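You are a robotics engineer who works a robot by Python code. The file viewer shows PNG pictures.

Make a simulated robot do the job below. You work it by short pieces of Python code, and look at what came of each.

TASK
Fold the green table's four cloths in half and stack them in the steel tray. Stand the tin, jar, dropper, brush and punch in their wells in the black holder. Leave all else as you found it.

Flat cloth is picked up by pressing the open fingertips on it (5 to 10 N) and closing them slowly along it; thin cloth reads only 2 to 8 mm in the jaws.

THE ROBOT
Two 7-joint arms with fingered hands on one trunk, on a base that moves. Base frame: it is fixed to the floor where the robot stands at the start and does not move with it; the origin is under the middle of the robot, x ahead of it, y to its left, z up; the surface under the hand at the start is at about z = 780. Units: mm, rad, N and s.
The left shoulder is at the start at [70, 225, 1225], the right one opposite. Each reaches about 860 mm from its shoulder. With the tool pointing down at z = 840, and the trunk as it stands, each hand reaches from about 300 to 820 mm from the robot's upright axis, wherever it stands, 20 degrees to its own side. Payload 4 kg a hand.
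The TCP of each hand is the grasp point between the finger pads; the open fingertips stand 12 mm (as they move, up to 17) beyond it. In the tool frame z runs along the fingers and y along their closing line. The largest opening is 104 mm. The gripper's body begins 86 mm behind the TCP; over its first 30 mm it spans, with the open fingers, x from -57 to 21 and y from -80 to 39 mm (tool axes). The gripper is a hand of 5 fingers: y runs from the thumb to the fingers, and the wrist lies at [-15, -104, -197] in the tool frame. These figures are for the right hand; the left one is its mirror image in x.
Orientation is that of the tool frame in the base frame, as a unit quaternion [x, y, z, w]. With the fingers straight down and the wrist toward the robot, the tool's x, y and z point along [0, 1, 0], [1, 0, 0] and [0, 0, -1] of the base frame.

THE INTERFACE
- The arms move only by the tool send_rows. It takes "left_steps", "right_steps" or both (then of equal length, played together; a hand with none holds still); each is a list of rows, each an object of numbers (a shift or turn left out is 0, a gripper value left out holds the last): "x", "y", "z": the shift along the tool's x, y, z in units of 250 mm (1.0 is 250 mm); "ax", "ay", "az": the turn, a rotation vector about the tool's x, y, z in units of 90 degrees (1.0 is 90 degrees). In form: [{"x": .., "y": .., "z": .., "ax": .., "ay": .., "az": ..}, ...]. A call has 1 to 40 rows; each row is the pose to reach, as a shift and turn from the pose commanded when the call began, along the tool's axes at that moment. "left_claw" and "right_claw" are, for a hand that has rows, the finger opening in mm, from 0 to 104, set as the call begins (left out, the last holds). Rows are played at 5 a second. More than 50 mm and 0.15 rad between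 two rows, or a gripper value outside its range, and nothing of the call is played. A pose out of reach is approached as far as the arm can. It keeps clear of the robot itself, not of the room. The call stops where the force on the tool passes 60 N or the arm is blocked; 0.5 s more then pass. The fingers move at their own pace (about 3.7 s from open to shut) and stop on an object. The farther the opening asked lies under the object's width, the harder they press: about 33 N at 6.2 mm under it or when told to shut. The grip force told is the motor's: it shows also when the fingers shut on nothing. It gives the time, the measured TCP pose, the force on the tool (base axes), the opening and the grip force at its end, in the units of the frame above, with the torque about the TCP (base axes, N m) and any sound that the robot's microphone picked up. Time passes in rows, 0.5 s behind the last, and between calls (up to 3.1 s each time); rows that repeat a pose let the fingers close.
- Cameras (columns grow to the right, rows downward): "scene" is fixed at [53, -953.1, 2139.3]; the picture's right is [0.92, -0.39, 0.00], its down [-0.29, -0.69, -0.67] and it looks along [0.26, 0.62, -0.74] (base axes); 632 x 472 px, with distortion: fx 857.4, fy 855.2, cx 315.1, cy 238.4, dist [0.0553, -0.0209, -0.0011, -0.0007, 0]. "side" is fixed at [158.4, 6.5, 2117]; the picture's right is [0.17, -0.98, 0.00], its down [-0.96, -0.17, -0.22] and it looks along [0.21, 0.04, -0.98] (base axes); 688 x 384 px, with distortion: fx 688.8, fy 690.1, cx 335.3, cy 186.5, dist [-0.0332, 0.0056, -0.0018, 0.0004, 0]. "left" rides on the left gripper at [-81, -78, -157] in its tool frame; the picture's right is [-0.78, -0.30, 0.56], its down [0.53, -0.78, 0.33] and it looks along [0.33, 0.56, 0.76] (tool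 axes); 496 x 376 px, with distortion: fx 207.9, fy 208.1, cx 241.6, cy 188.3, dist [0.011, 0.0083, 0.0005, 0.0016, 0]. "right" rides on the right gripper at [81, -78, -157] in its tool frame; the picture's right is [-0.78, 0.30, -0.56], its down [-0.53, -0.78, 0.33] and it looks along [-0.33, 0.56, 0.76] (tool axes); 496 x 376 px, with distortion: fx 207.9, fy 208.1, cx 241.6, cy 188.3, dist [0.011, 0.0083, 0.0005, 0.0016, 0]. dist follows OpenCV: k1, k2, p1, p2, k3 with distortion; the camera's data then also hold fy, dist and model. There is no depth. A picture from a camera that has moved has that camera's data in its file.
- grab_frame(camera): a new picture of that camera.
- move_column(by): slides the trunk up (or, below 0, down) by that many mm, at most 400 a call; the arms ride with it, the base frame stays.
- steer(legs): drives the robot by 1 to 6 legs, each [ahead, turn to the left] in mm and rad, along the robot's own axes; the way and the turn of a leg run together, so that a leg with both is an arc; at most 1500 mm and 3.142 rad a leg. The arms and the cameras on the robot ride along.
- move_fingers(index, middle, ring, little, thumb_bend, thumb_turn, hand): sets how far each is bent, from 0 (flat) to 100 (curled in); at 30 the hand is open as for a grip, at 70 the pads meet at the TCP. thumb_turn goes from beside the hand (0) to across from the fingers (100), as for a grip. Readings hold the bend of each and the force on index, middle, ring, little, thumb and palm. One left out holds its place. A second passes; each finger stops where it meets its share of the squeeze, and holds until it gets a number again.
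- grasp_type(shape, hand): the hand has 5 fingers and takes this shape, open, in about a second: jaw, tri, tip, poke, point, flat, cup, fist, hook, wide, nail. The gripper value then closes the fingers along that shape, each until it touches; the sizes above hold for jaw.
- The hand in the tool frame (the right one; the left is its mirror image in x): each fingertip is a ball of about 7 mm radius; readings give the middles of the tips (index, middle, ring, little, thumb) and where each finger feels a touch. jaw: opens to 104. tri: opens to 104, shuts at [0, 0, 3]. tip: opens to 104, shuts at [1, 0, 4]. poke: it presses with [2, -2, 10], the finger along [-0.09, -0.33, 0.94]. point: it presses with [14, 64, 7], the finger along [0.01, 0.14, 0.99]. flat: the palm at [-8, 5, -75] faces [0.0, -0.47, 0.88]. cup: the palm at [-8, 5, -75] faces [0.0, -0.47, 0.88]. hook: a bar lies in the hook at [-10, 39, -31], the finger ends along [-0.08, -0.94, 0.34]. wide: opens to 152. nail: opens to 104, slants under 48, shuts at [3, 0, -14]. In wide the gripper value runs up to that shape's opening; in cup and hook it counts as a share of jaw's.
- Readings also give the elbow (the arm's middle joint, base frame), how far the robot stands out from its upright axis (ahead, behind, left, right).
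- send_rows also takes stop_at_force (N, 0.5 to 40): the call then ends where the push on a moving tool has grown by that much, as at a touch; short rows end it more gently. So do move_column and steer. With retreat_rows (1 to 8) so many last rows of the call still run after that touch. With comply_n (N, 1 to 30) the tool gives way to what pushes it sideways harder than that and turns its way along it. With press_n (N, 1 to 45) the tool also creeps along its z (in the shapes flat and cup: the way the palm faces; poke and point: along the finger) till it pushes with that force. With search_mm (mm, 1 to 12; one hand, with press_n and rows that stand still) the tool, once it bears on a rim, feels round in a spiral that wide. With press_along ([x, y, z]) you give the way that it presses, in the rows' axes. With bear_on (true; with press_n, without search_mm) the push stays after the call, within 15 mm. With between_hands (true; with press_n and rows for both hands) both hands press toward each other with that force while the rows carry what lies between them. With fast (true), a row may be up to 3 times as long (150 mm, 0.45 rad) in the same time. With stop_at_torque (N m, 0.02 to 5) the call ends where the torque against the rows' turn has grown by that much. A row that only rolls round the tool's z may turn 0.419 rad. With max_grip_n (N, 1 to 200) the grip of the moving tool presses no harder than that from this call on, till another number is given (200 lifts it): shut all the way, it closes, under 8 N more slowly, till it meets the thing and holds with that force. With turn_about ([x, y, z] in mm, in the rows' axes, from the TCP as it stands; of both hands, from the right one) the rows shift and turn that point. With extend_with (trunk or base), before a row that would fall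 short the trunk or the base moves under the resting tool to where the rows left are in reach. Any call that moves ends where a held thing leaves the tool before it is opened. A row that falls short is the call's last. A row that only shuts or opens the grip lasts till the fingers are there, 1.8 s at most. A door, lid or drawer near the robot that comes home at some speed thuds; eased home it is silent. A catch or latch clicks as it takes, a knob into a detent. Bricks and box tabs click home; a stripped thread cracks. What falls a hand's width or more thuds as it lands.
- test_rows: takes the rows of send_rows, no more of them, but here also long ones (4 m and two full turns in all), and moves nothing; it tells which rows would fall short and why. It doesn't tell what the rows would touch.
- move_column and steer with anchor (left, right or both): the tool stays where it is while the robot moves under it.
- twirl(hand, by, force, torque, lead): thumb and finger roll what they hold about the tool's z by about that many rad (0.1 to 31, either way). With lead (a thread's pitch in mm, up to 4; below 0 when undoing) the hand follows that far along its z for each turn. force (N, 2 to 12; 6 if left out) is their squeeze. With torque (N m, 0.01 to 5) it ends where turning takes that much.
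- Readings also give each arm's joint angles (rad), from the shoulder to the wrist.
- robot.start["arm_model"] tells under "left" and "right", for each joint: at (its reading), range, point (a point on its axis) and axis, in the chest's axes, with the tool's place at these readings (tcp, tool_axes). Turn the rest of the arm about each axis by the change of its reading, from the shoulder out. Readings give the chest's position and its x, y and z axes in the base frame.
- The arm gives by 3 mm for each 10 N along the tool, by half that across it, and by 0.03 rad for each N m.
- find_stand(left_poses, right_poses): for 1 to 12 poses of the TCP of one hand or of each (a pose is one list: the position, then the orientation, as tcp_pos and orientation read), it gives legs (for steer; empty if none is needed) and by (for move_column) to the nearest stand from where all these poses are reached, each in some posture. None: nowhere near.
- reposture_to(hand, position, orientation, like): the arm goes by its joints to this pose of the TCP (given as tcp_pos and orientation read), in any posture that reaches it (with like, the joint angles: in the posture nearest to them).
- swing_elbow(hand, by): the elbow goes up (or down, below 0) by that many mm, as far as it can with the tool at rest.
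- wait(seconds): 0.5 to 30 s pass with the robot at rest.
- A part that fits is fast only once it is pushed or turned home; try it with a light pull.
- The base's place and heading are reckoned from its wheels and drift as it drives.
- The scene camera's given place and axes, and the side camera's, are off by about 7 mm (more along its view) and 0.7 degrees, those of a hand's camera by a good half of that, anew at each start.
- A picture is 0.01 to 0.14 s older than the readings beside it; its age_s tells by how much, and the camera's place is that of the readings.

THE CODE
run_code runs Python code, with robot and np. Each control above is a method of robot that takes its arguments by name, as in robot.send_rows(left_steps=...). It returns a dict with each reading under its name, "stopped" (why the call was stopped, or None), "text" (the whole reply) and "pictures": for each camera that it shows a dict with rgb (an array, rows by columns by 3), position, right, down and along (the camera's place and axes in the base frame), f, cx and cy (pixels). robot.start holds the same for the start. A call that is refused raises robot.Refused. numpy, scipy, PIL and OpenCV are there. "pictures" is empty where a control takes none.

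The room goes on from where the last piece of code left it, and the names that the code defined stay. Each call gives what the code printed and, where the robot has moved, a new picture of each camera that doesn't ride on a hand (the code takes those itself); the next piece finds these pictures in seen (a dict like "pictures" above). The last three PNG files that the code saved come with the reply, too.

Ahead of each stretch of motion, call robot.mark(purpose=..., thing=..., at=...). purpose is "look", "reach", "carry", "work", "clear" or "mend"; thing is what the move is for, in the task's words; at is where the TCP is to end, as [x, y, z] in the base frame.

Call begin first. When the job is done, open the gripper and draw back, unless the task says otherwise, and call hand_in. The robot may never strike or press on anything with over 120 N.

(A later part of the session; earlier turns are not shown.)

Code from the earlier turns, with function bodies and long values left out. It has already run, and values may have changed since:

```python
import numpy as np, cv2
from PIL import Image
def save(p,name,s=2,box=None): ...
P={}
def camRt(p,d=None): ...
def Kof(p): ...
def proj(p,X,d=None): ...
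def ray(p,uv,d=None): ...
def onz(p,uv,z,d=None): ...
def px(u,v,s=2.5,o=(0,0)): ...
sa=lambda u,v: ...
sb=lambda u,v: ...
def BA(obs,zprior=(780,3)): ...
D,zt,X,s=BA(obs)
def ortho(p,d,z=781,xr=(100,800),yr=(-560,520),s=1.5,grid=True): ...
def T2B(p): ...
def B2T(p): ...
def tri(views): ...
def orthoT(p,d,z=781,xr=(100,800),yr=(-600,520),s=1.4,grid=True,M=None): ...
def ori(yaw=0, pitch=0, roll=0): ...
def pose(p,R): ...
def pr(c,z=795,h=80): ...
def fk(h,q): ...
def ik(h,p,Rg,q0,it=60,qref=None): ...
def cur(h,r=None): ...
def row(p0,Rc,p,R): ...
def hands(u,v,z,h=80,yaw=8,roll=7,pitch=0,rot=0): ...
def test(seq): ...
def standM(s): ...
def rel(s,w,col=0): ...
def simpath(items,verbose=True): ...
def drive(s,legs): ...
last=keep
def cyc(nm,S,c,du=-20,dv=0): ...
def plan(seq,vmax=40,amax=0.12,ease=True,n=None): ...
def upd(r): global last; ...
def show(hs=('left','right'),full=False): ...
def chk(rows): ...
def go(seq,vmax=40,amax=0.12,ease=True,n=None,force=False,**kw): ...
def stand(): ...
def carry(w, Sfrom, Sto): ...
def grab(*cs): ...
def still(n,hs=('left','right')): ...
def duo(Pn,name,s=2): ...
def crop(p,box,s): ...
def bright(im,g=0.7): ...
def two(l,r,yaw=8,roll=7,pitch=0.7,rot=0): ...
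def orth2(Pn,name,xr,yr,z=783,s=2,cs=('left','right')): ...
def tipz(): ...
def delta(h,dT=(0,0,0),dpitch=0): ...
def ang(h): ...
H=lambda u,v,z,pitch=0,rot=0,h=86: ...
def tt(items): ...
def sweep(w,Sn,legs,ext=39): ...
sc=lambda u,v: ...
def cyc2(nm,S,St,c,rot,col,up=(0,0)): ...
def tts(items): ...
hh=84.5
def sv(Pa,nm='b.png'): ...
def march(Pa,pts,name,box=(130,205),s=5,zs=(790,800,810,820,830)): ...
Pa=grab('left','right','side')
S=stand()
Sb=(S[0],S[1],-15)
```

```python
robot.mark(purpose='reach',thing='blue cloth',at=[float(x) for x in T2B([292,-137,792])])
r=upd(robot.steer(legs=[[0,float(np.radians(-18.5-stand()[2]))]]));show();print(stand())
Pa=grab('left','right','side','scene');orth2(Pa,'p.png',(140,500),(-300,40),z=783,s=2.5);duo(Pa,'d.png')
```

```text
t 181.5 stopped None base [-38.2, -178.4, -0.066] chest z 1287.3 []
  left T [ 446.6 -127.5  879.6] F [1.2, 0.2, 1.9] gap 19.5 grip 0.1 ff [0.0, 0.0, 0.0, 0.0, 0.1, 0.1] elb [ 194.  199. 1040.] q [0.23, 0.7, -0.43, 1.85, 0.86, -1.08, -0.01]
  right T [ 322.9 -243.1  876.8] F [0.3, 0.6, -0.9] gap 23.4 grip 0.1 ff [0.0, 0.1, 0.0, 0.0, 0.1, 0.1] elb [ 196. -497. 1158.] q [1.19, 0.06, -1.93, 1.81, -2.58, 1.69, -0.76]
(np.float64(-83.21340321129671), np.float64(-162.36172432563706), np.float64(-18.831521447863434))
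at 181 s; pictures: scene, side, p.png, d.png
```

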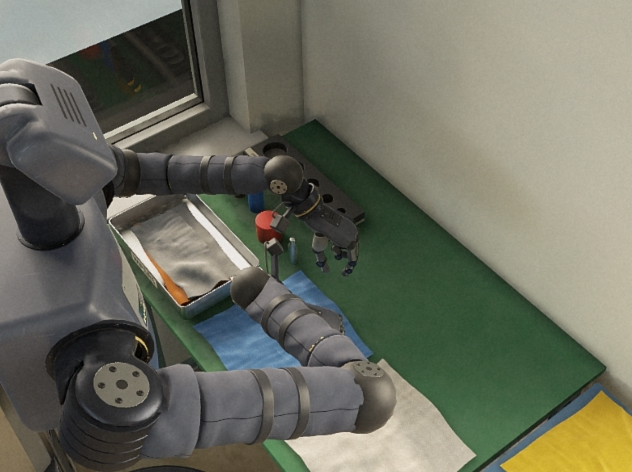

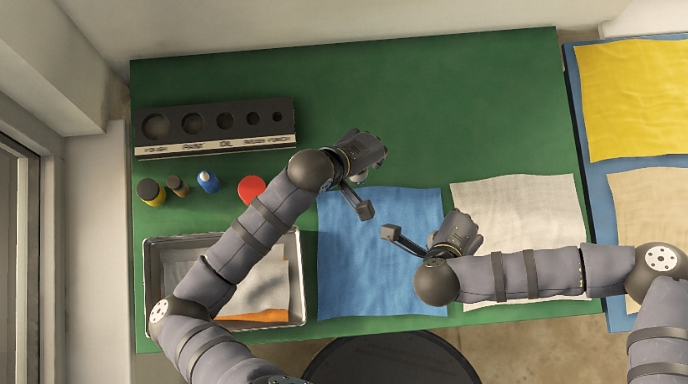

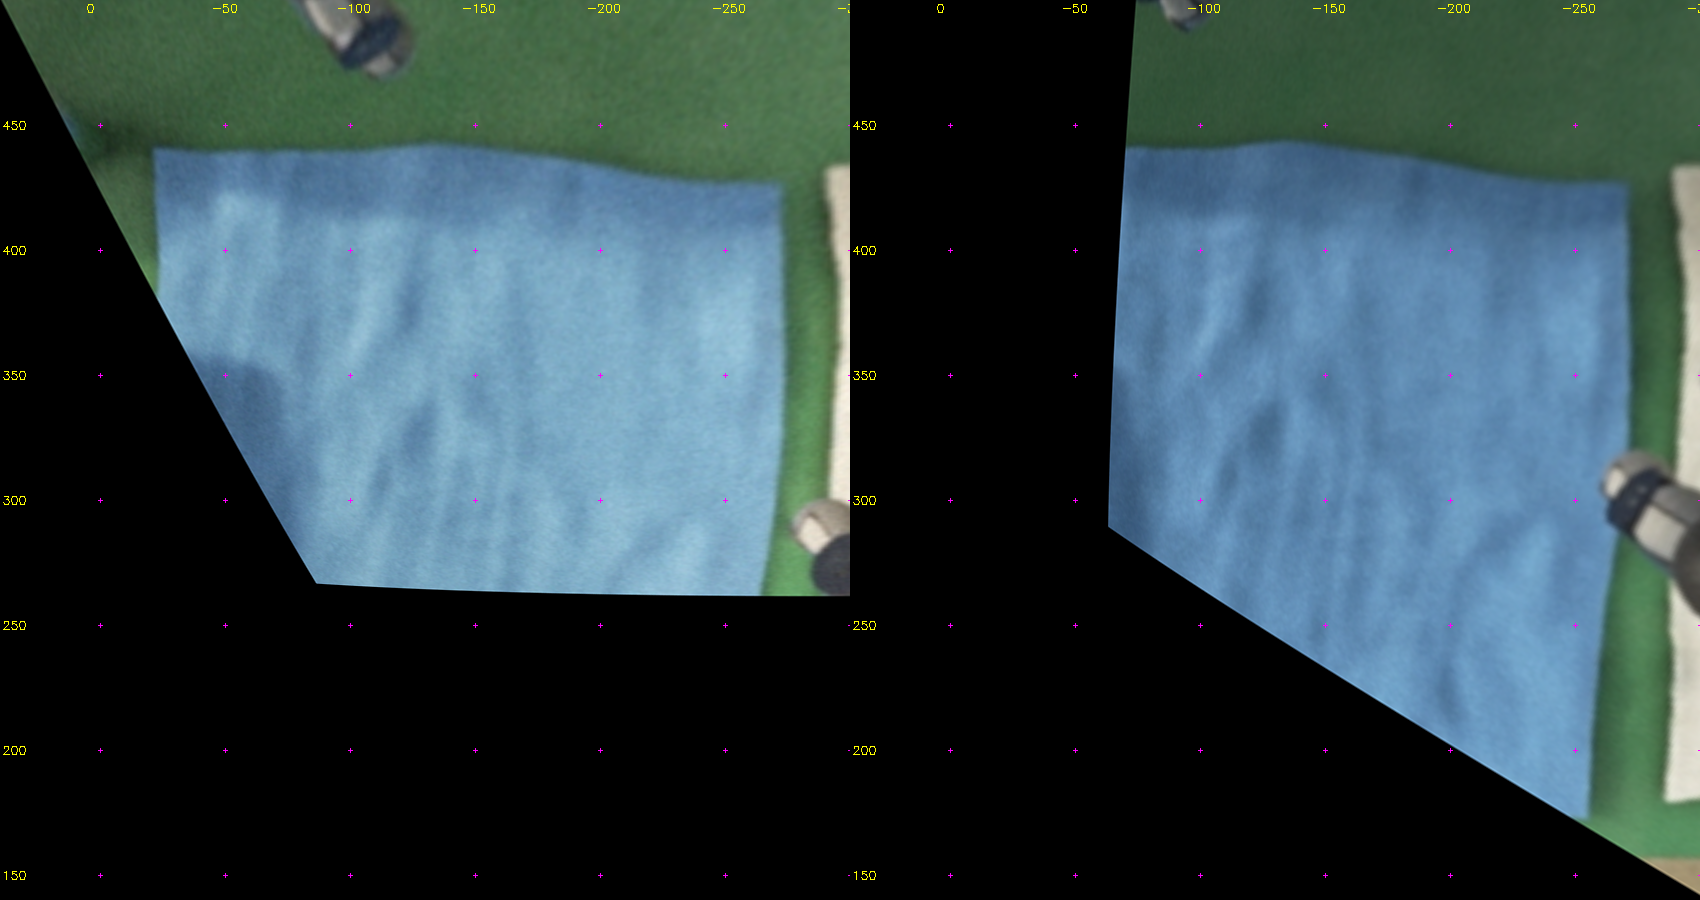

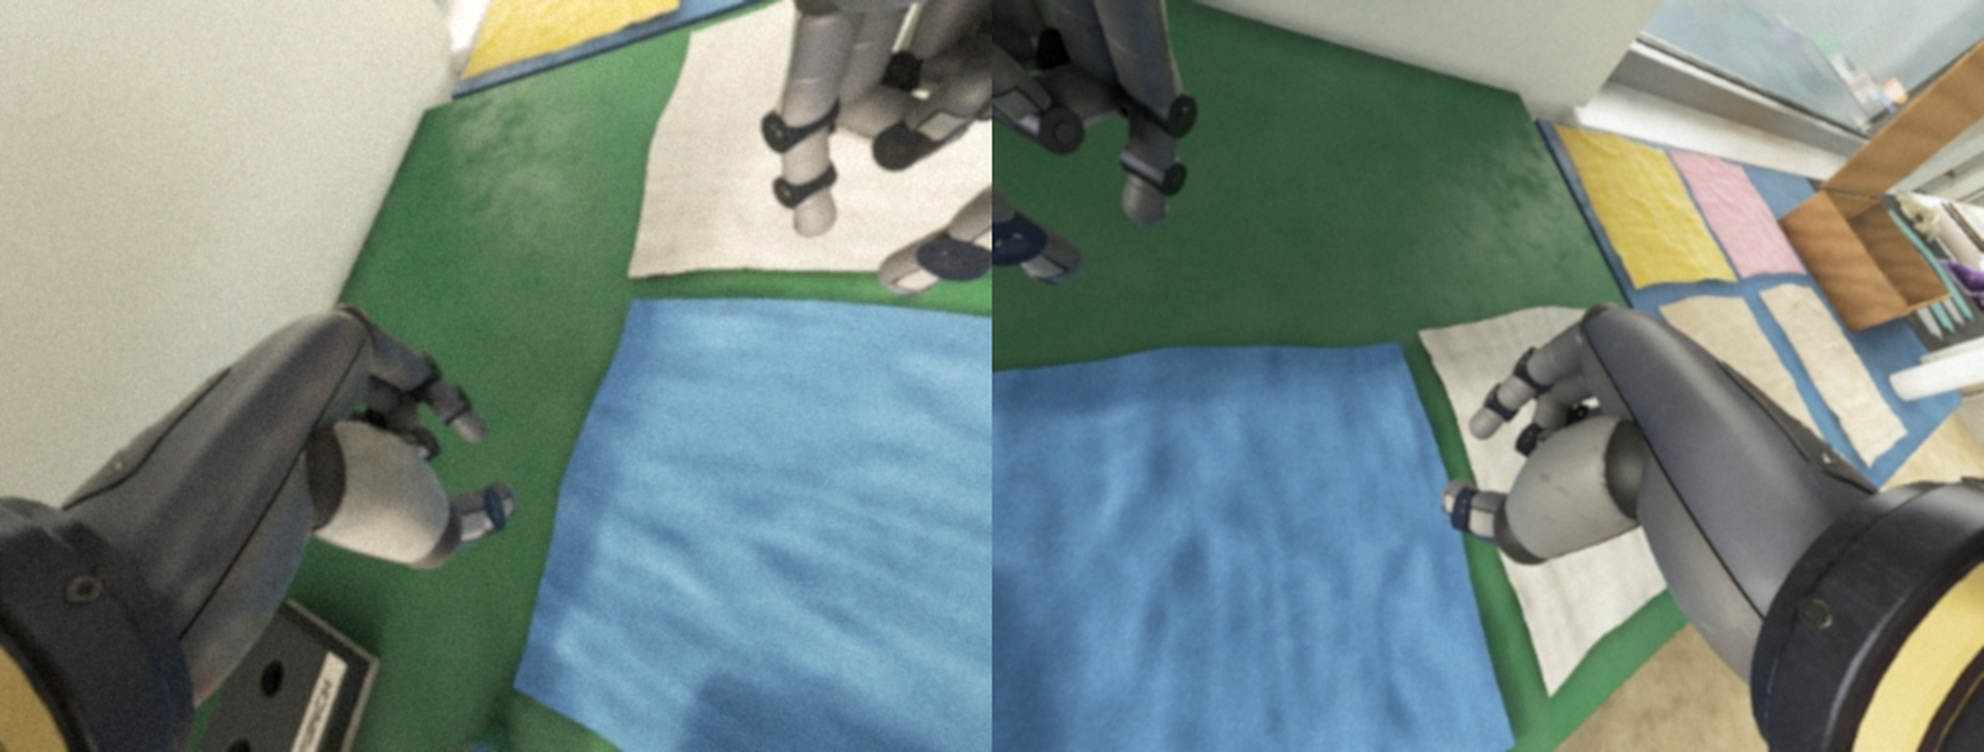

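```python
Image.fromarray(orthoT(P['side'],D['side'],z=783,xr=(140,500),yr=(-580,40),s=2.5)).save('p.png')
```

```text
at 181 s; pictures: p.png
```

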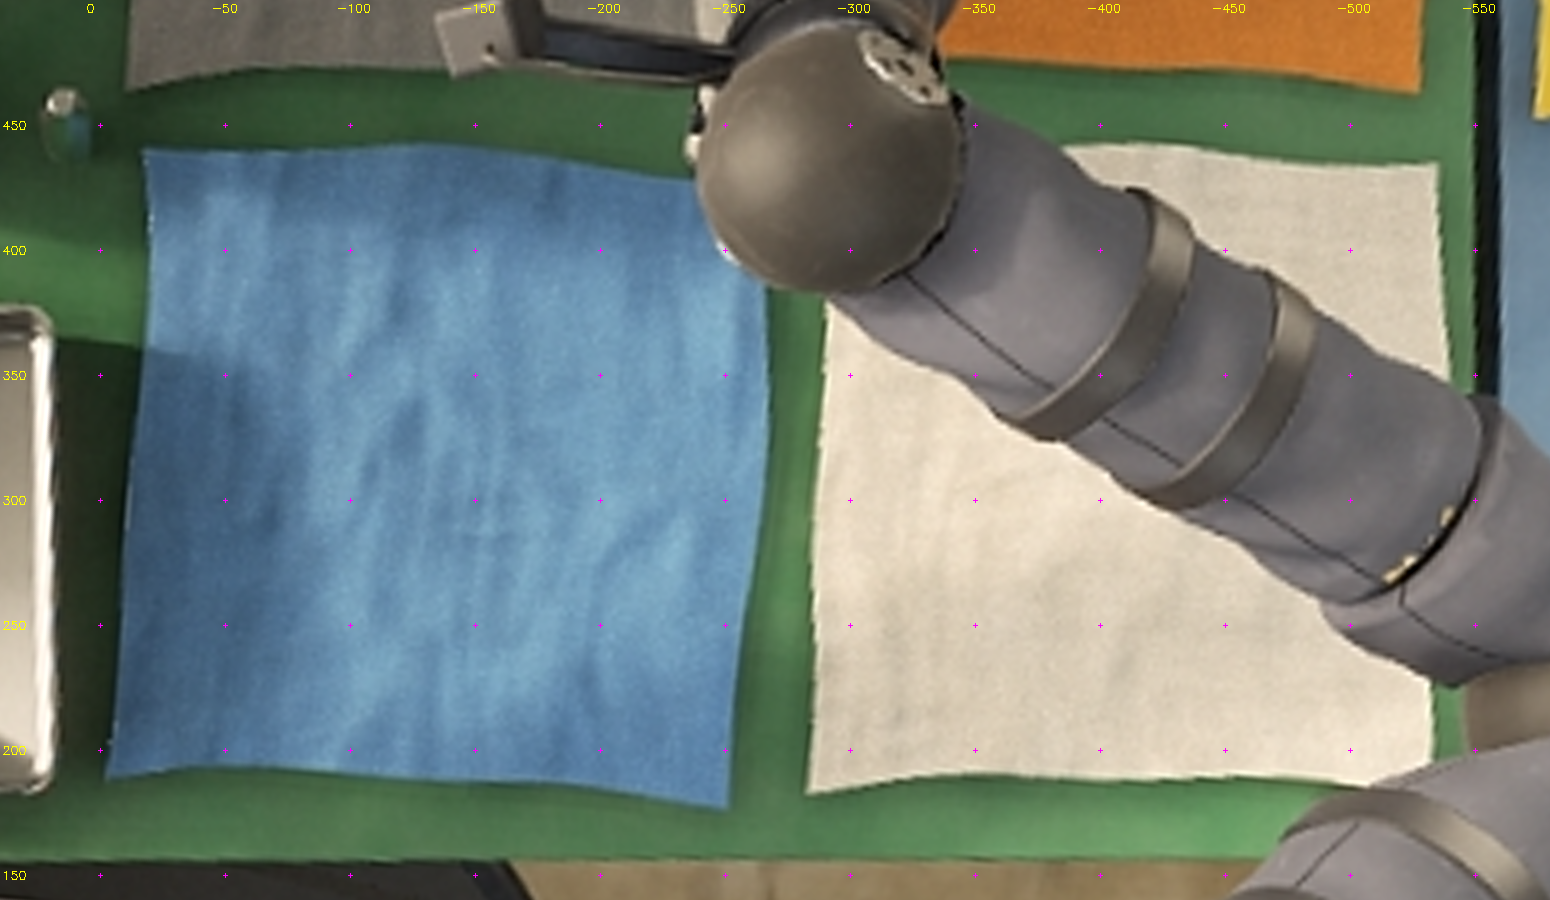

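```python
go([H(305,-150,870,rot=-12),H(292,-143,830,rot=-3.8,pitch=0.1),H(292,-143,801,rot=-3.8,pitch=0.1)],vmax=30,amax=0.11,left_claw=76,right_claw=76)
tipz();print(ang('left'),ang('right'))
robot.mark(purpose='work',thing='blue cloth',at=[float(x) for x in T2B([292,-143,792])])
r=upd(robot.send_rows(**still(5),press_n=9));show();tipz();print(ang('left'),ang('right'))
Pa=grab('left','right','side');orth2(Pa,'p.png',(140,500),(-300,40),z=783,s=2.5);duo(Pa,'d.png')
```

```text
t 184.3 stopped None base [-38.2, -178.4, -0.066] chest z 1286.6 []
  left T [297.1 -57.6 801.2] F [0.9, 0.2, 1.1] gap 76.2 grip 0.1 ff [0.1, 0.1, 0.0, 0.1, 0.0, 0.0] elb [ -29.  205. 1019.] q [-0.53, 0.45, -0.23, 2.2, -0.1, -0.99, 0.8]
  right T [ 286.5 -229.   801. ] F [1.0, -0.7, 0.0] gap 76.9 grip 0.0 ff [0.1, 0.0, 0.1, 0.0, 0.0, 0.0] elb [ 230. -453. 1238.] q [1.47, -0.12, -2.56, 1.84, -2.87, 1.01, -0.63]
    left index [340.8 -64.3 797.5] thumb [250.5 -52.7 798.2]
    right index [ 331.6 -228.5  797.3] thumb [ 239.7 -228.9  797.4]
[-7.08, 0.16, -7.0] [-0.66, 0.18, 7.25]
t 185.8 stopped None base [-38.2, -178.4, -0.066] chest z 1286.8 []
  left T [296.8 -58.8 791.5] F [2.3, -0.5, 4.9] gap 72.6 grip 0.0 ff [0.0, 0.0, 0.0, 0.0, 0.1, 0.1] elb [ -28.  202. 1017.] q [-0.53, 0.44, -0.24, 2.16, -0.11, -0.96, 0.8]
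  right T [ 287.3 -226.   791.5] F [-1.3, -0.8, 11.7] gap 75.6 grip 0.0 ff [0.0, 0.0, 0.1, 0.0, 0.1, 0.0] elb [ 230. -448. 1229.] q [1.44, -0.13, -2.56, 1.8, -2.86, 1.02, -0.64]
    left index [341.2 -65.  787.3] thumb [250.2 -53.9 788.5]
    right index [ 331.5 -226.2  787.6] thumb [ 241.  -226.2  788.6]
[-7.08, 0.16, -7.0] [-0.98, 0.19, 6.84]
at 186 s; pictures: scene, side, p.png, d.png
```

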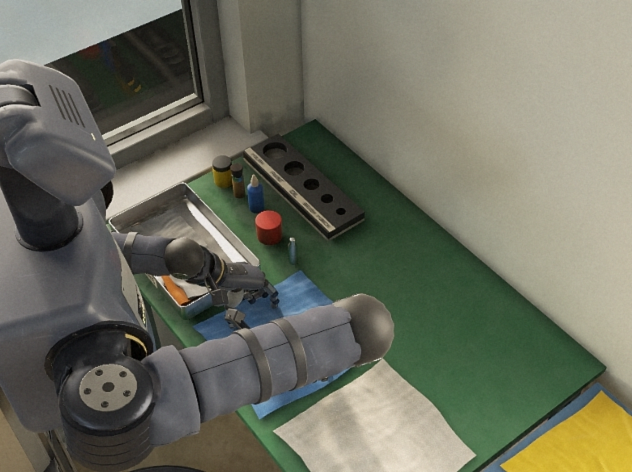

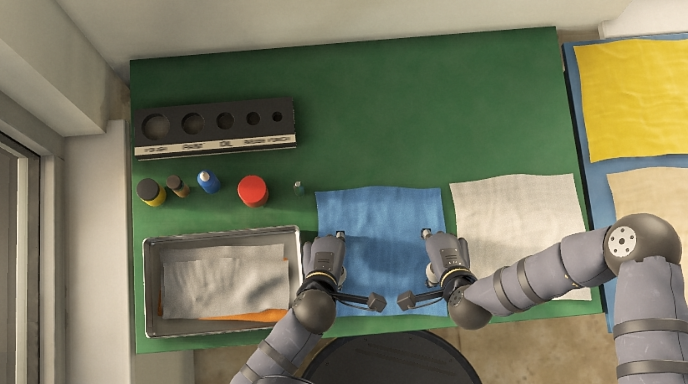

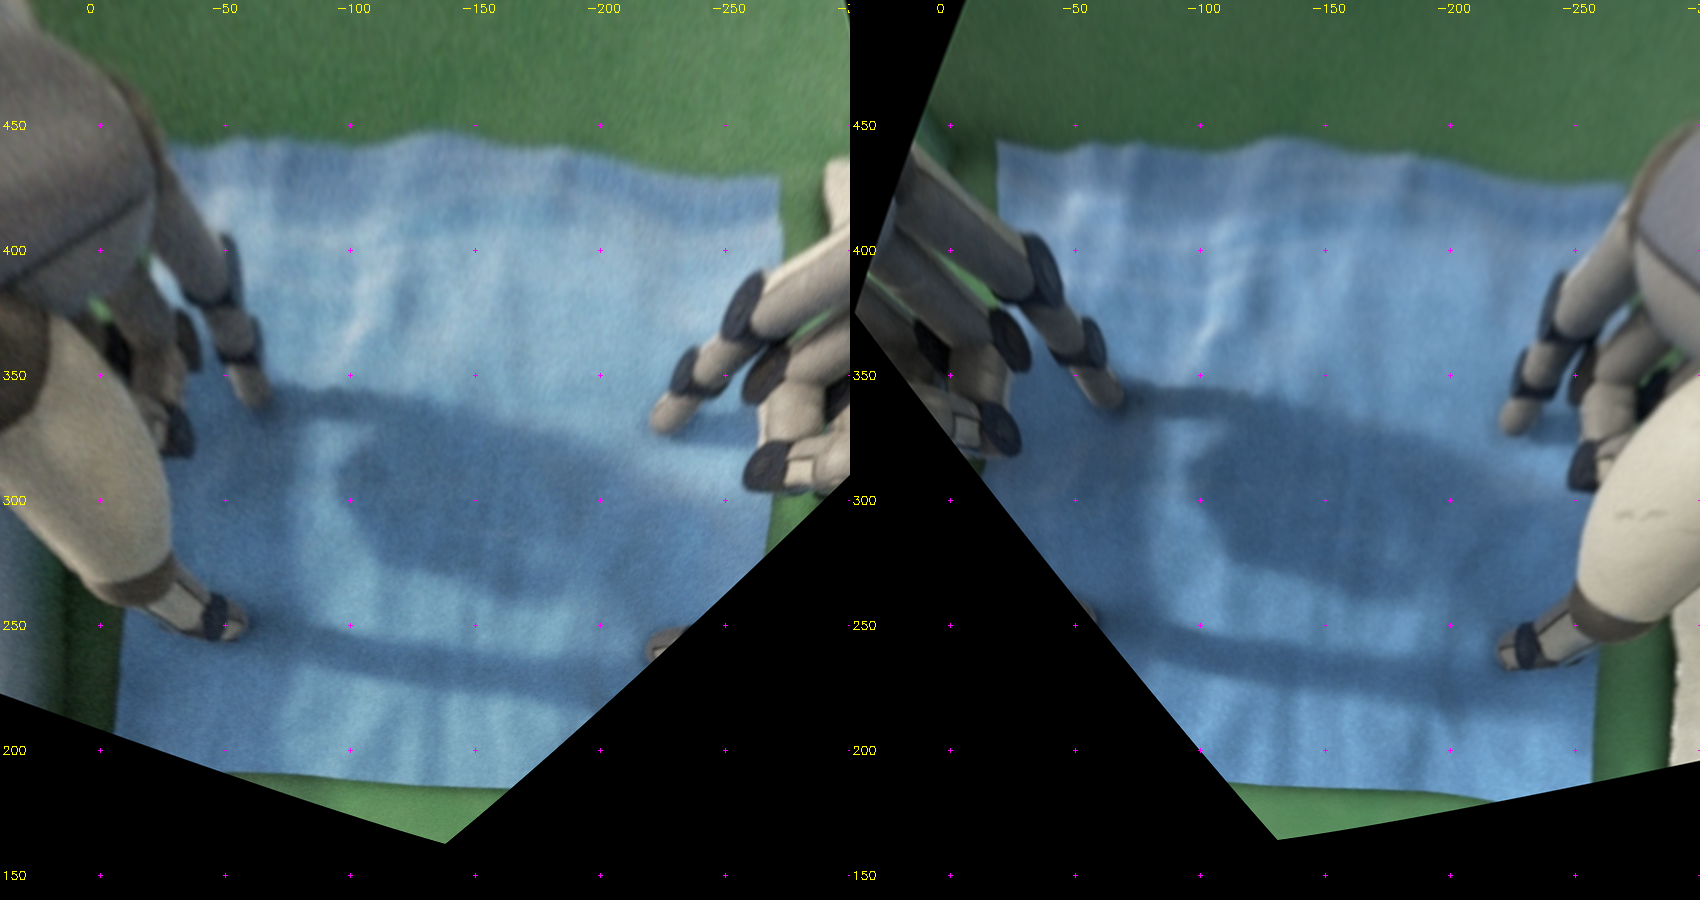

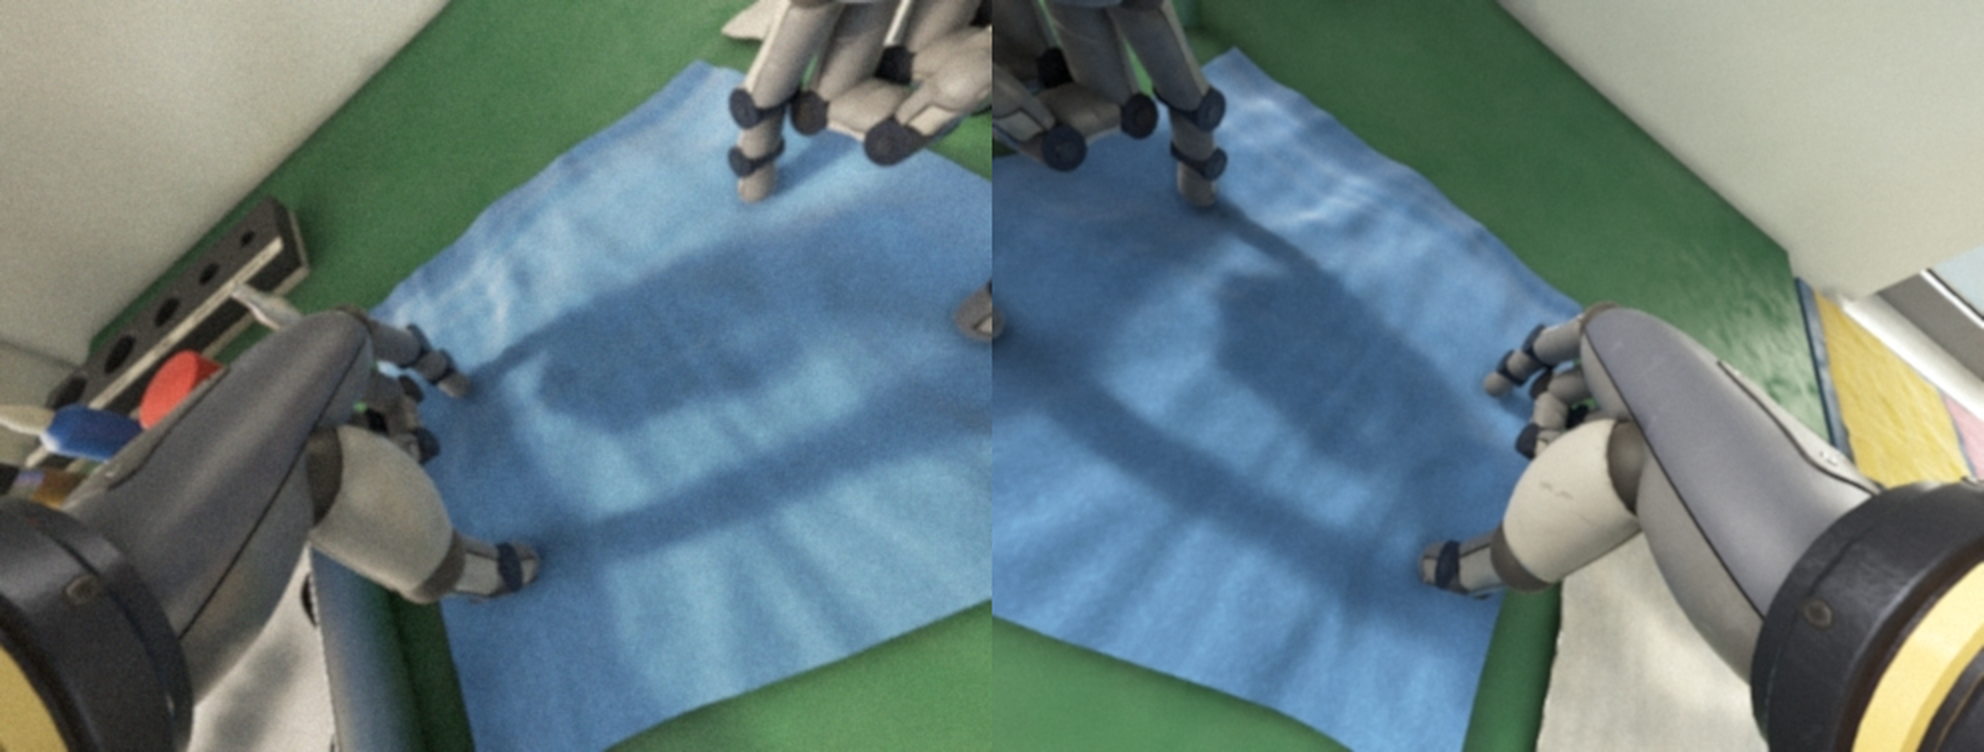

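```python
go([dict(left=delta('left',(0,0,0),0.3),right=delta('right',(0,0,0),0.3))],n=2,ease=False,press_n=9);tipz()
go([dict(left=delta('left',(-14,1.2,0)),right=delta('right',(-14,0.5,0)))],n=6,ease=False,press_n=9,left_claw=48,right_claw=48,max_grip_n=5)
tipz();print(ang('left'),ang('right'))
Pa=grab('left','right','side');orth2(Pa,'p.png',(140,500),(-300,40),z=783,s=2.5);duo(Pa,'d.png')
```

```text
t 186.7 stopped None base [-38.1, -178.4, -0.066] chest z 1286.7 []
  left T [297.2 -59.3 791.7] F [3.9, 0.7, 7.8] gap 76.9 grip 0.1 ff [0.1, 0.1, 0.0, 0.0, 0.1, 0.0] elb [ -27.  202. 1017.] q [-0.52, 0.44, -0.24, 2.16, -0.11, -0.96, 0.79]
  right T [ 287.2 -225.7  791.5] F [0.0, -2.4, 9.6] gap 78.9 grip 9.7 ff [0.0, 0.0, 0.0, 0.0, 0.7, 0.0] elb [ 230. -447. 1230.] q [1.44, -0.13, -2.56, 1.8, -2.86, 1.01, -0.64]
    left index [341.5 -64.9 788.9] thumb [251.5 -54.  787.7]
    right index [ 332.4 -226.4  787.8] thumb [ 240.9 -225.9  788.7]
t 187.6 stopped None base [-38.2, -178.4, -0.066] chest z 1286.6 []
  left T [292.1 -58.7 791.6] F [-1.4, 0.3, 12.4] gap 56.8 grip 4.9 ff [0.0, 0.1, 0.1, 0.0, 0.7, 0.0] elb [ -35.  201. 1018.] q [-0.55, 0.42, -0.24, 2.17, -0.13, -0.96, 0.8]
  right T [ 284.9 -223.9  792.4] F [-0.9, -0.3, 8.9] gap 69.6 grip 5.8 ff [0.0, 0.0, 0.1, 0.1, 1.0, 0.0] elb [ 230. -447. 1229.] q [1.44, -0.13, -2.56, 1.81, -2.86, 1.02, -0.64]
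    left index [322.7 -62.5 789.1] thumb [251.1 -53.8 788.3]
    right index [ 322.6 -224.   787.8] thumb [ 243.5 -224.9  788.9]
[-6.58, 0.31, -6.85] [-0.99, 0.33, 6.66]
at 188 s; pictures: scene, side, p.png, d.png
```

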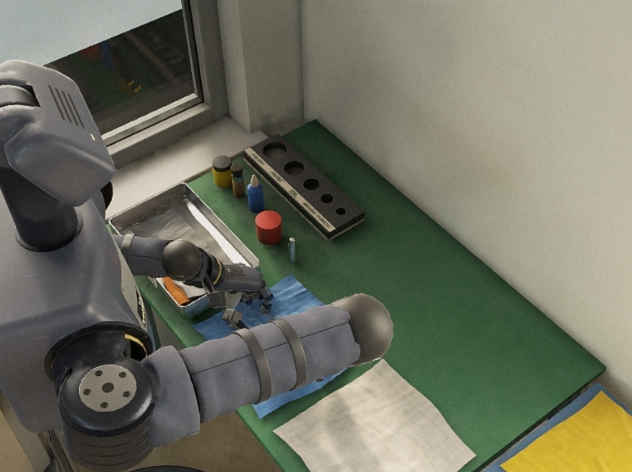

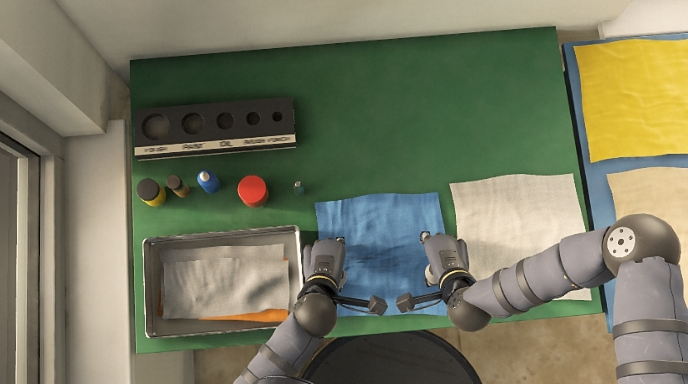

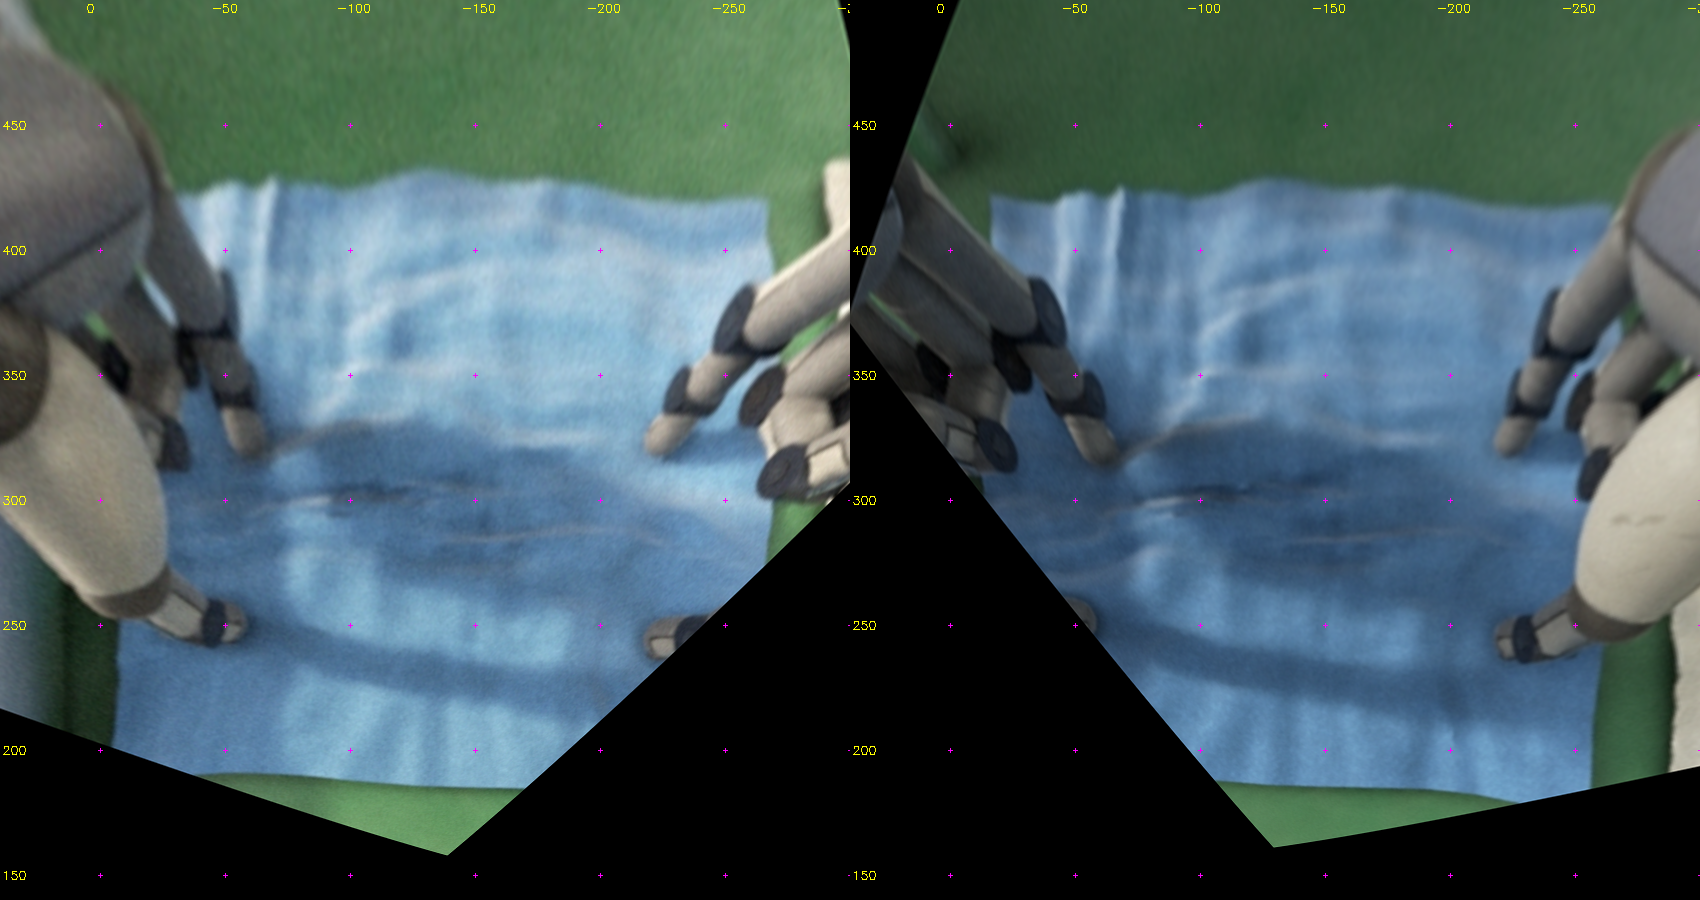

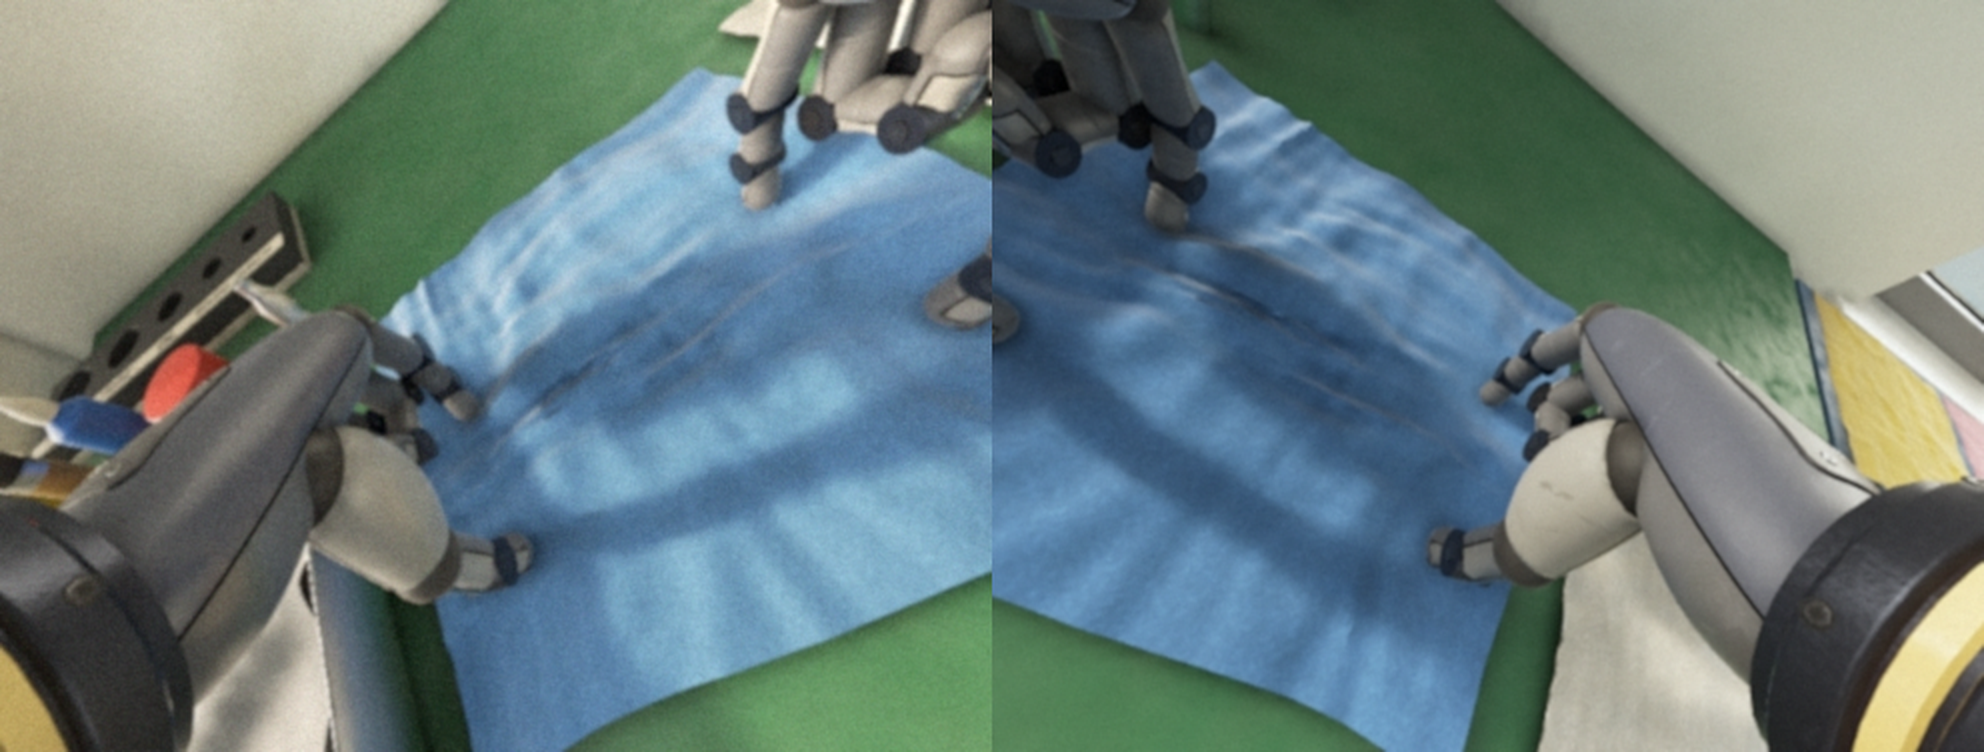

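```python
print(last['text'][:1500])
Pb=grab('left','right','side');duo(Pb,'d.png')
```

```text
clock: 187.6
left_tcp_pos: [297.3, 19.2, 791.6]
left_orientation: [0.652, 0.756, -0.037, 0.047]
left_wrist_force: [-1.4, 0.3, 12.4]
left_moment: [0.29, 0.55, -0.18]
left_finger_gap: 56.8
left_grip_force: 4.9
left_shape: tip
left_bend: [52.0, 94.0, 96.0, 97.0, 45.0, 100.0]
left_finger forces: [0.0, 0.1, 0.1, 0.0, 0.7, 0.0]
left_fingertips: [[0.0, 30.8, 2.7], [7.6, -3.0, -49.0], [24.4, -7.3, -57.4], [36.1, -7.6, -63.8], [0.5, -41.3, 3.0]]
left_touch: [-, -, -, -, [6.3, -44.2, 11.3]]
left_joint angles: [-0.545, 0.424, -0.241, 2.171, -0.133, -0.956, 0.801]
left_elbow: [-86.0, 185.0, 1018.0]
right_tcp_pos: [333.3, -142.2, 792.4]
right_orientation: [0.614, 0.787, 0.038, -0.044]
right_wrist_force: [-0.9, -0.3, 8.9]
right_moment: [-0.25, 0.0, -0.01]
right_finger_gap: 69.6
right_grip_force: 5.8
right_shape: tip
right_bend: [45.0, 98.0, 100.0, 100.0, 43.0, 100.0]
right_finger forces: [0.0, 0.0, 0.1, 0.1, 1.0, 0.0]
right_fingertips: [[0.0, 37.6, 4.8], [-8.4, -2.8, -54.9], [-25.1, -7.7, -62.9], [-36.8, -6.8, -69.4], [-2.1, -41.4, 3.0]]
right_touch: [-, -, -, -, [-7.3, -43.7, 10.9]]
right_joint angles: [1.443, -0.134, -2.555, 1.81, -2.857, 1.025, -0.639]
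right_elbow: [338.0, -372.0, 1229.0]
right hand out of reach, approached as far as the arm can: row 2 (row 2: joint 3, 5 at its end (1 is at the shoulder); short by 2.0 mm and 0.0 rad)
left joints allow a turn about the tool's z of: [1.222, -0.873]
right joints allow a turn about the tool's z of: [5.76, 0.0]
trunk travel left (down, up):
at 189 s; pictures: d.png
```

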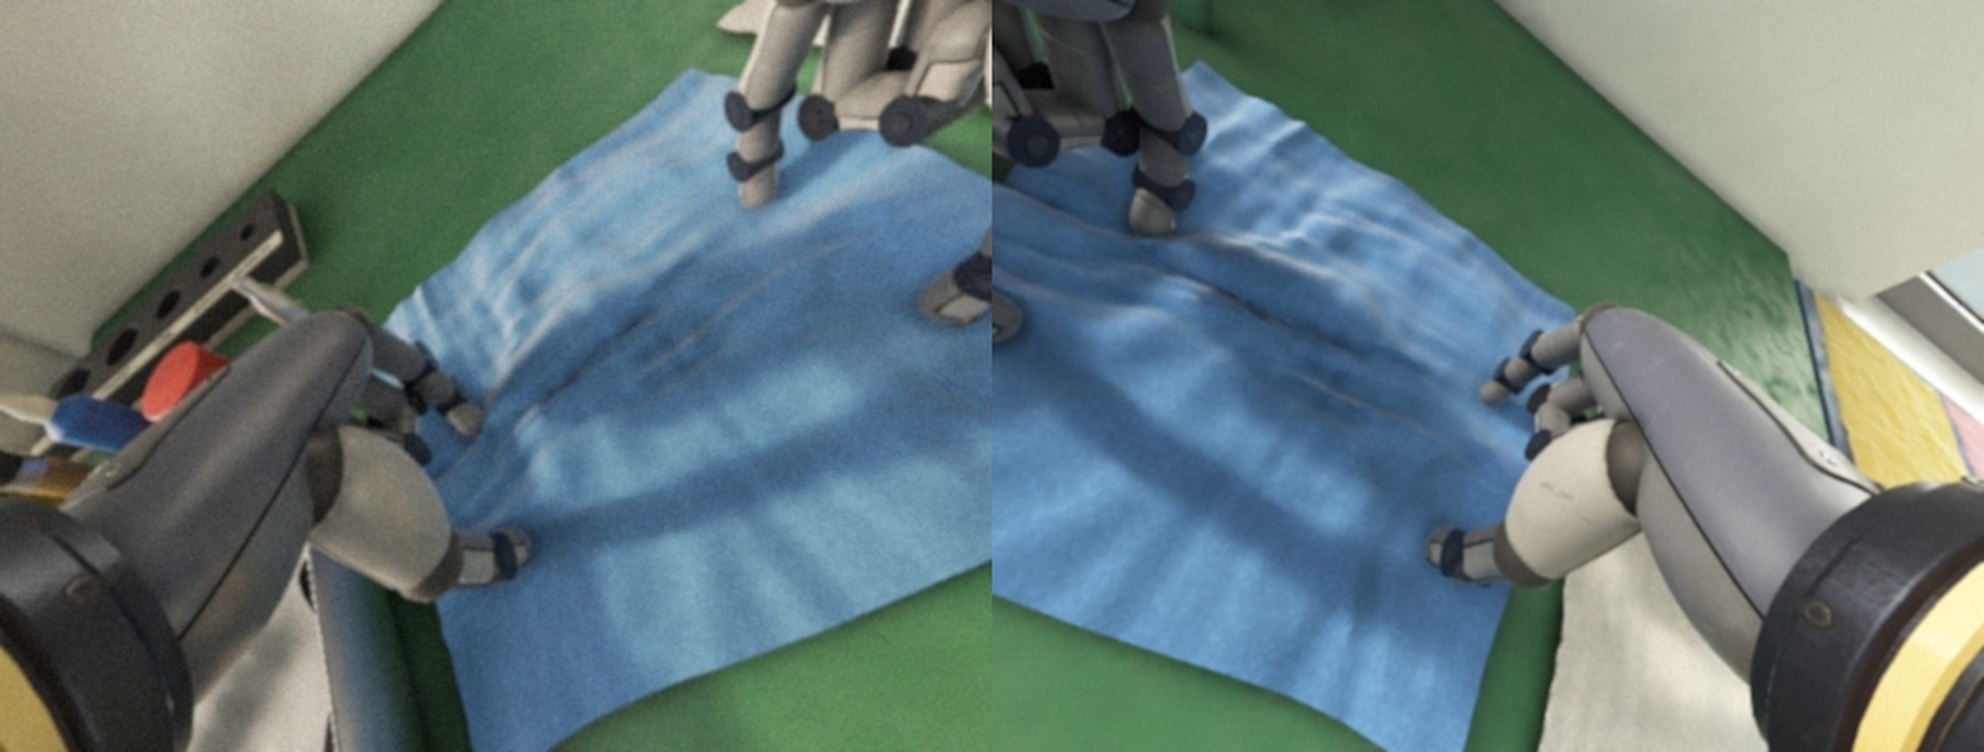

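```python
r=robot.grab_frame(camera='left');print([k for k in r][:12]);upd(r);show();tipz()
print(robot.start['arm_model']['right'] if isinstance(robot.start['arm_model']['right'],str) else str(robot.start['arm_model']['right'])[:1500])
Pb=grab('left','right','side');orth2(Pb,'p.png',(140,500),(-300,40),z=783,s=2.5)
```

```text
['stopped', 'text', 'taken', 'pictures']
t 187.6 stopped None base [-38.2, -178.4, -0.066] chest z 1286.6 []
  left T [292.1 -58.7 791.6] F [-1.4, 0.3, 12.4] gap 56.8 grip 4.9 ff [0.0, 0.1, 0.1, 0.0, 0.7, 0.0] elb [ -35.  201. 1018.] q [-0.55, 0.42, -0.24, 2.17, -0.13, -0.96, 0.8]
  right T [ 284.9 -223.9  792.4] F [-0.9, -0.3, 8.9] gap 69.6 grip 5.8 ff [0.0, 0.0, 0.1, 0.1, 1.0, 0.0] elb [ 230. -447. 1229.] q [1.44, -0.13, -2.56, 1.81, -2.86, 1.02, -0.64]
    left index [322.7 -62.5 789.1] thumb [251.1 -53.8 788.3]
    right index [ 322.6 -224.   787.8] thumb [ 243.5 -224.9  788.9]
{'at': [1.08682, 0.64228, -1.1575, 2.141, -2.48343, 1.68704, -1.89822], 'range': [[-1.15192, 2.96706], [-0.40143, 2.56563], [-2.56563, 2.56563], [0.03491, 2.51327], [-2.86234, 2.86234], [-2.00713, 2.00713], [-3.00197, 3.00197]], 'point': [[69.8, -155.1, 0.1], [69.8, -225.1, 0.1], [140.0, -284.4, -36.8], [317.2, -408.1, -120.9], [354.6, -317.0, -97.7], [393.2, -118.7, -37.6], [426.4, -118.6, -81.4]], 'axis': [[0.0, -1.0, -0.0001], [-0.4652, 0.0001, -0.8852], [0.7088, -0.599, -0.3726], [0.2131, -0.3216, 0.9226], [0.1835, 0.9406, 0.2856], [-0.7556, 0.3207, -0.5711], [0.6033, 0.0012, -0.7975]], 'slides': [False, False, False, False, False, False, False], 'tcp': [498.0, -103.5, -234.6], 'tool_axes': [[-0.0015, 1.0, 0.0003], [1.0, 0.0015, 0.0018], [0.0018, 0.0003, -1.0]]}
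at 189 s; pictures: p.png
```

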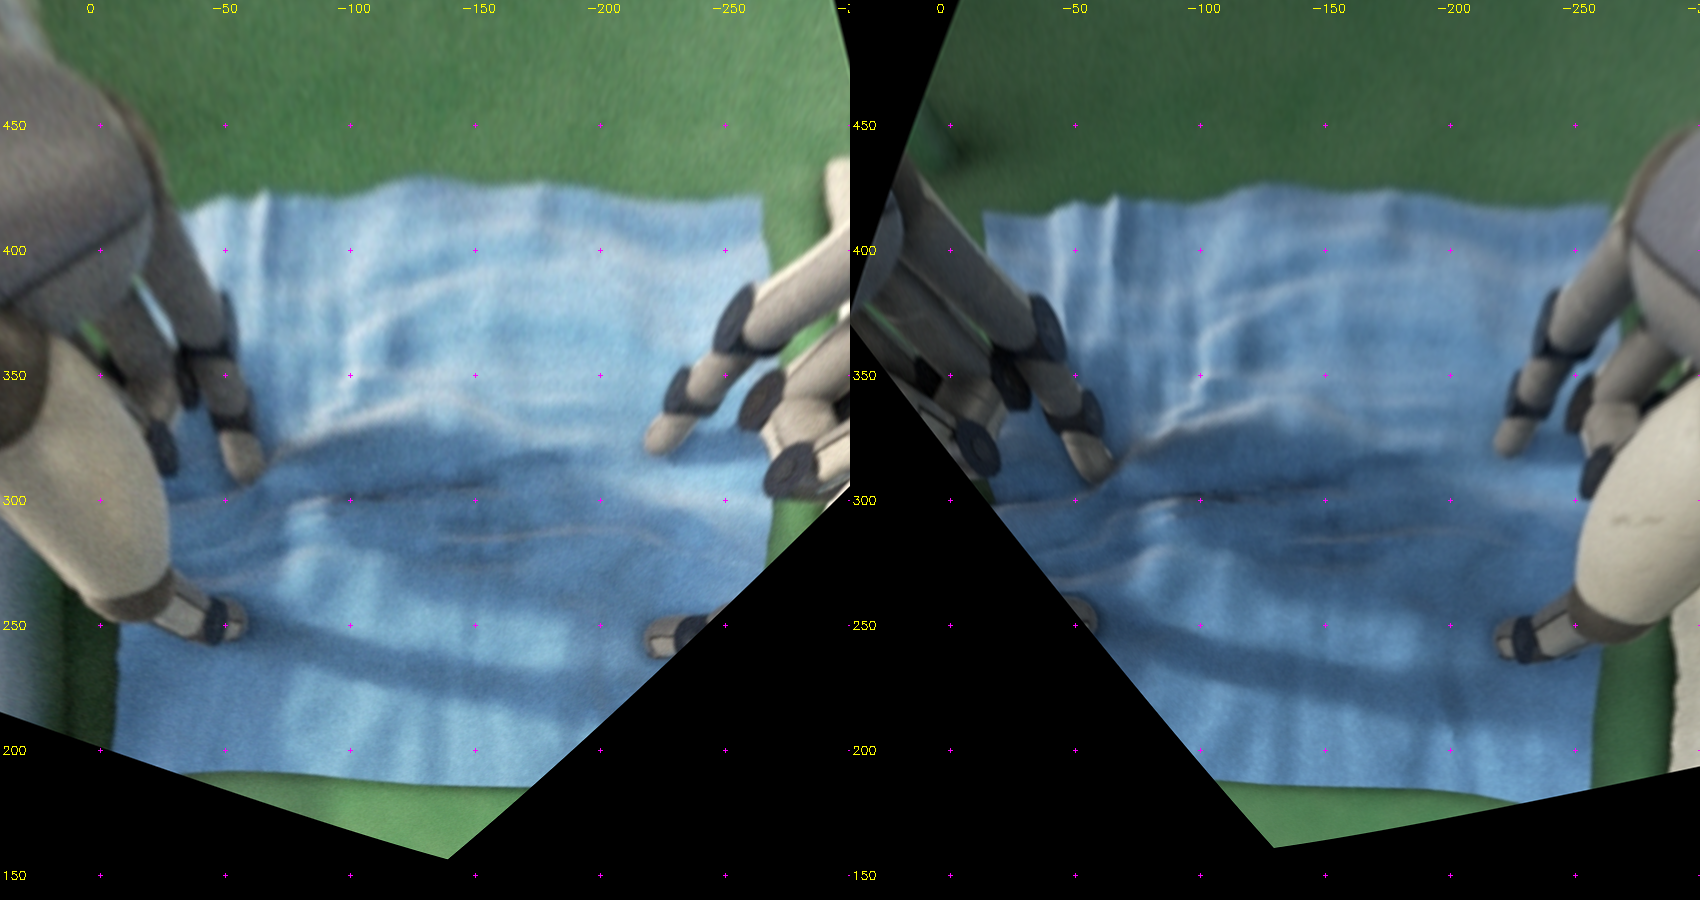

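```python
rows=still(5)
r=upd(robot.send_rows(**rows,press_n=8,left_claw=44,right_claw=44,max_grip_n=9));show();tipz();print([l for l in r['text'].split('\n') if 'reach' in l])
Pb=grab('left','right','side');orth2(Pb,'p.png',(140,500),(-300,40),z=783,s=2.5);duo(Pb,'d.png')
```

```text
t 190.0 stopped None base [-38.2, -178.4, -0.066] chest z 1286.7 []
  left T [290.5 -58.7 792.2] F [-2.3, -1.2, 8.7] gap 34.3 grip 1.0 ff [0.0, 0.2, 0.0, 0.1, 0.0, 0.0] elb [ -35.  200. 1018.] q [-0.55, 0.42, -0.24, 2.17, -0.13, -0.96, 0.8]
  right T [ 282.7 -222.1  792. ] F [-3.3, 0.9, 9.0] gap 32.7 grip 1.3 ff [0.0, 0.0, 0.0, 0.1, 1.4, 0.0] elb [ 230. -446. 1229.] q [1.44, -0.14, -2.55, 1.81, -2.85, 1.02, -0.64]
    left index [307.9 -62.6 790.3] thumb [259.7 -55.7 789.6]
    right index [ 302.3 -220.5  788.7] thumb [ 256.  -221.6  789.1]
[]
at 190 s; pictures: scene, side, p.png, d.png
```

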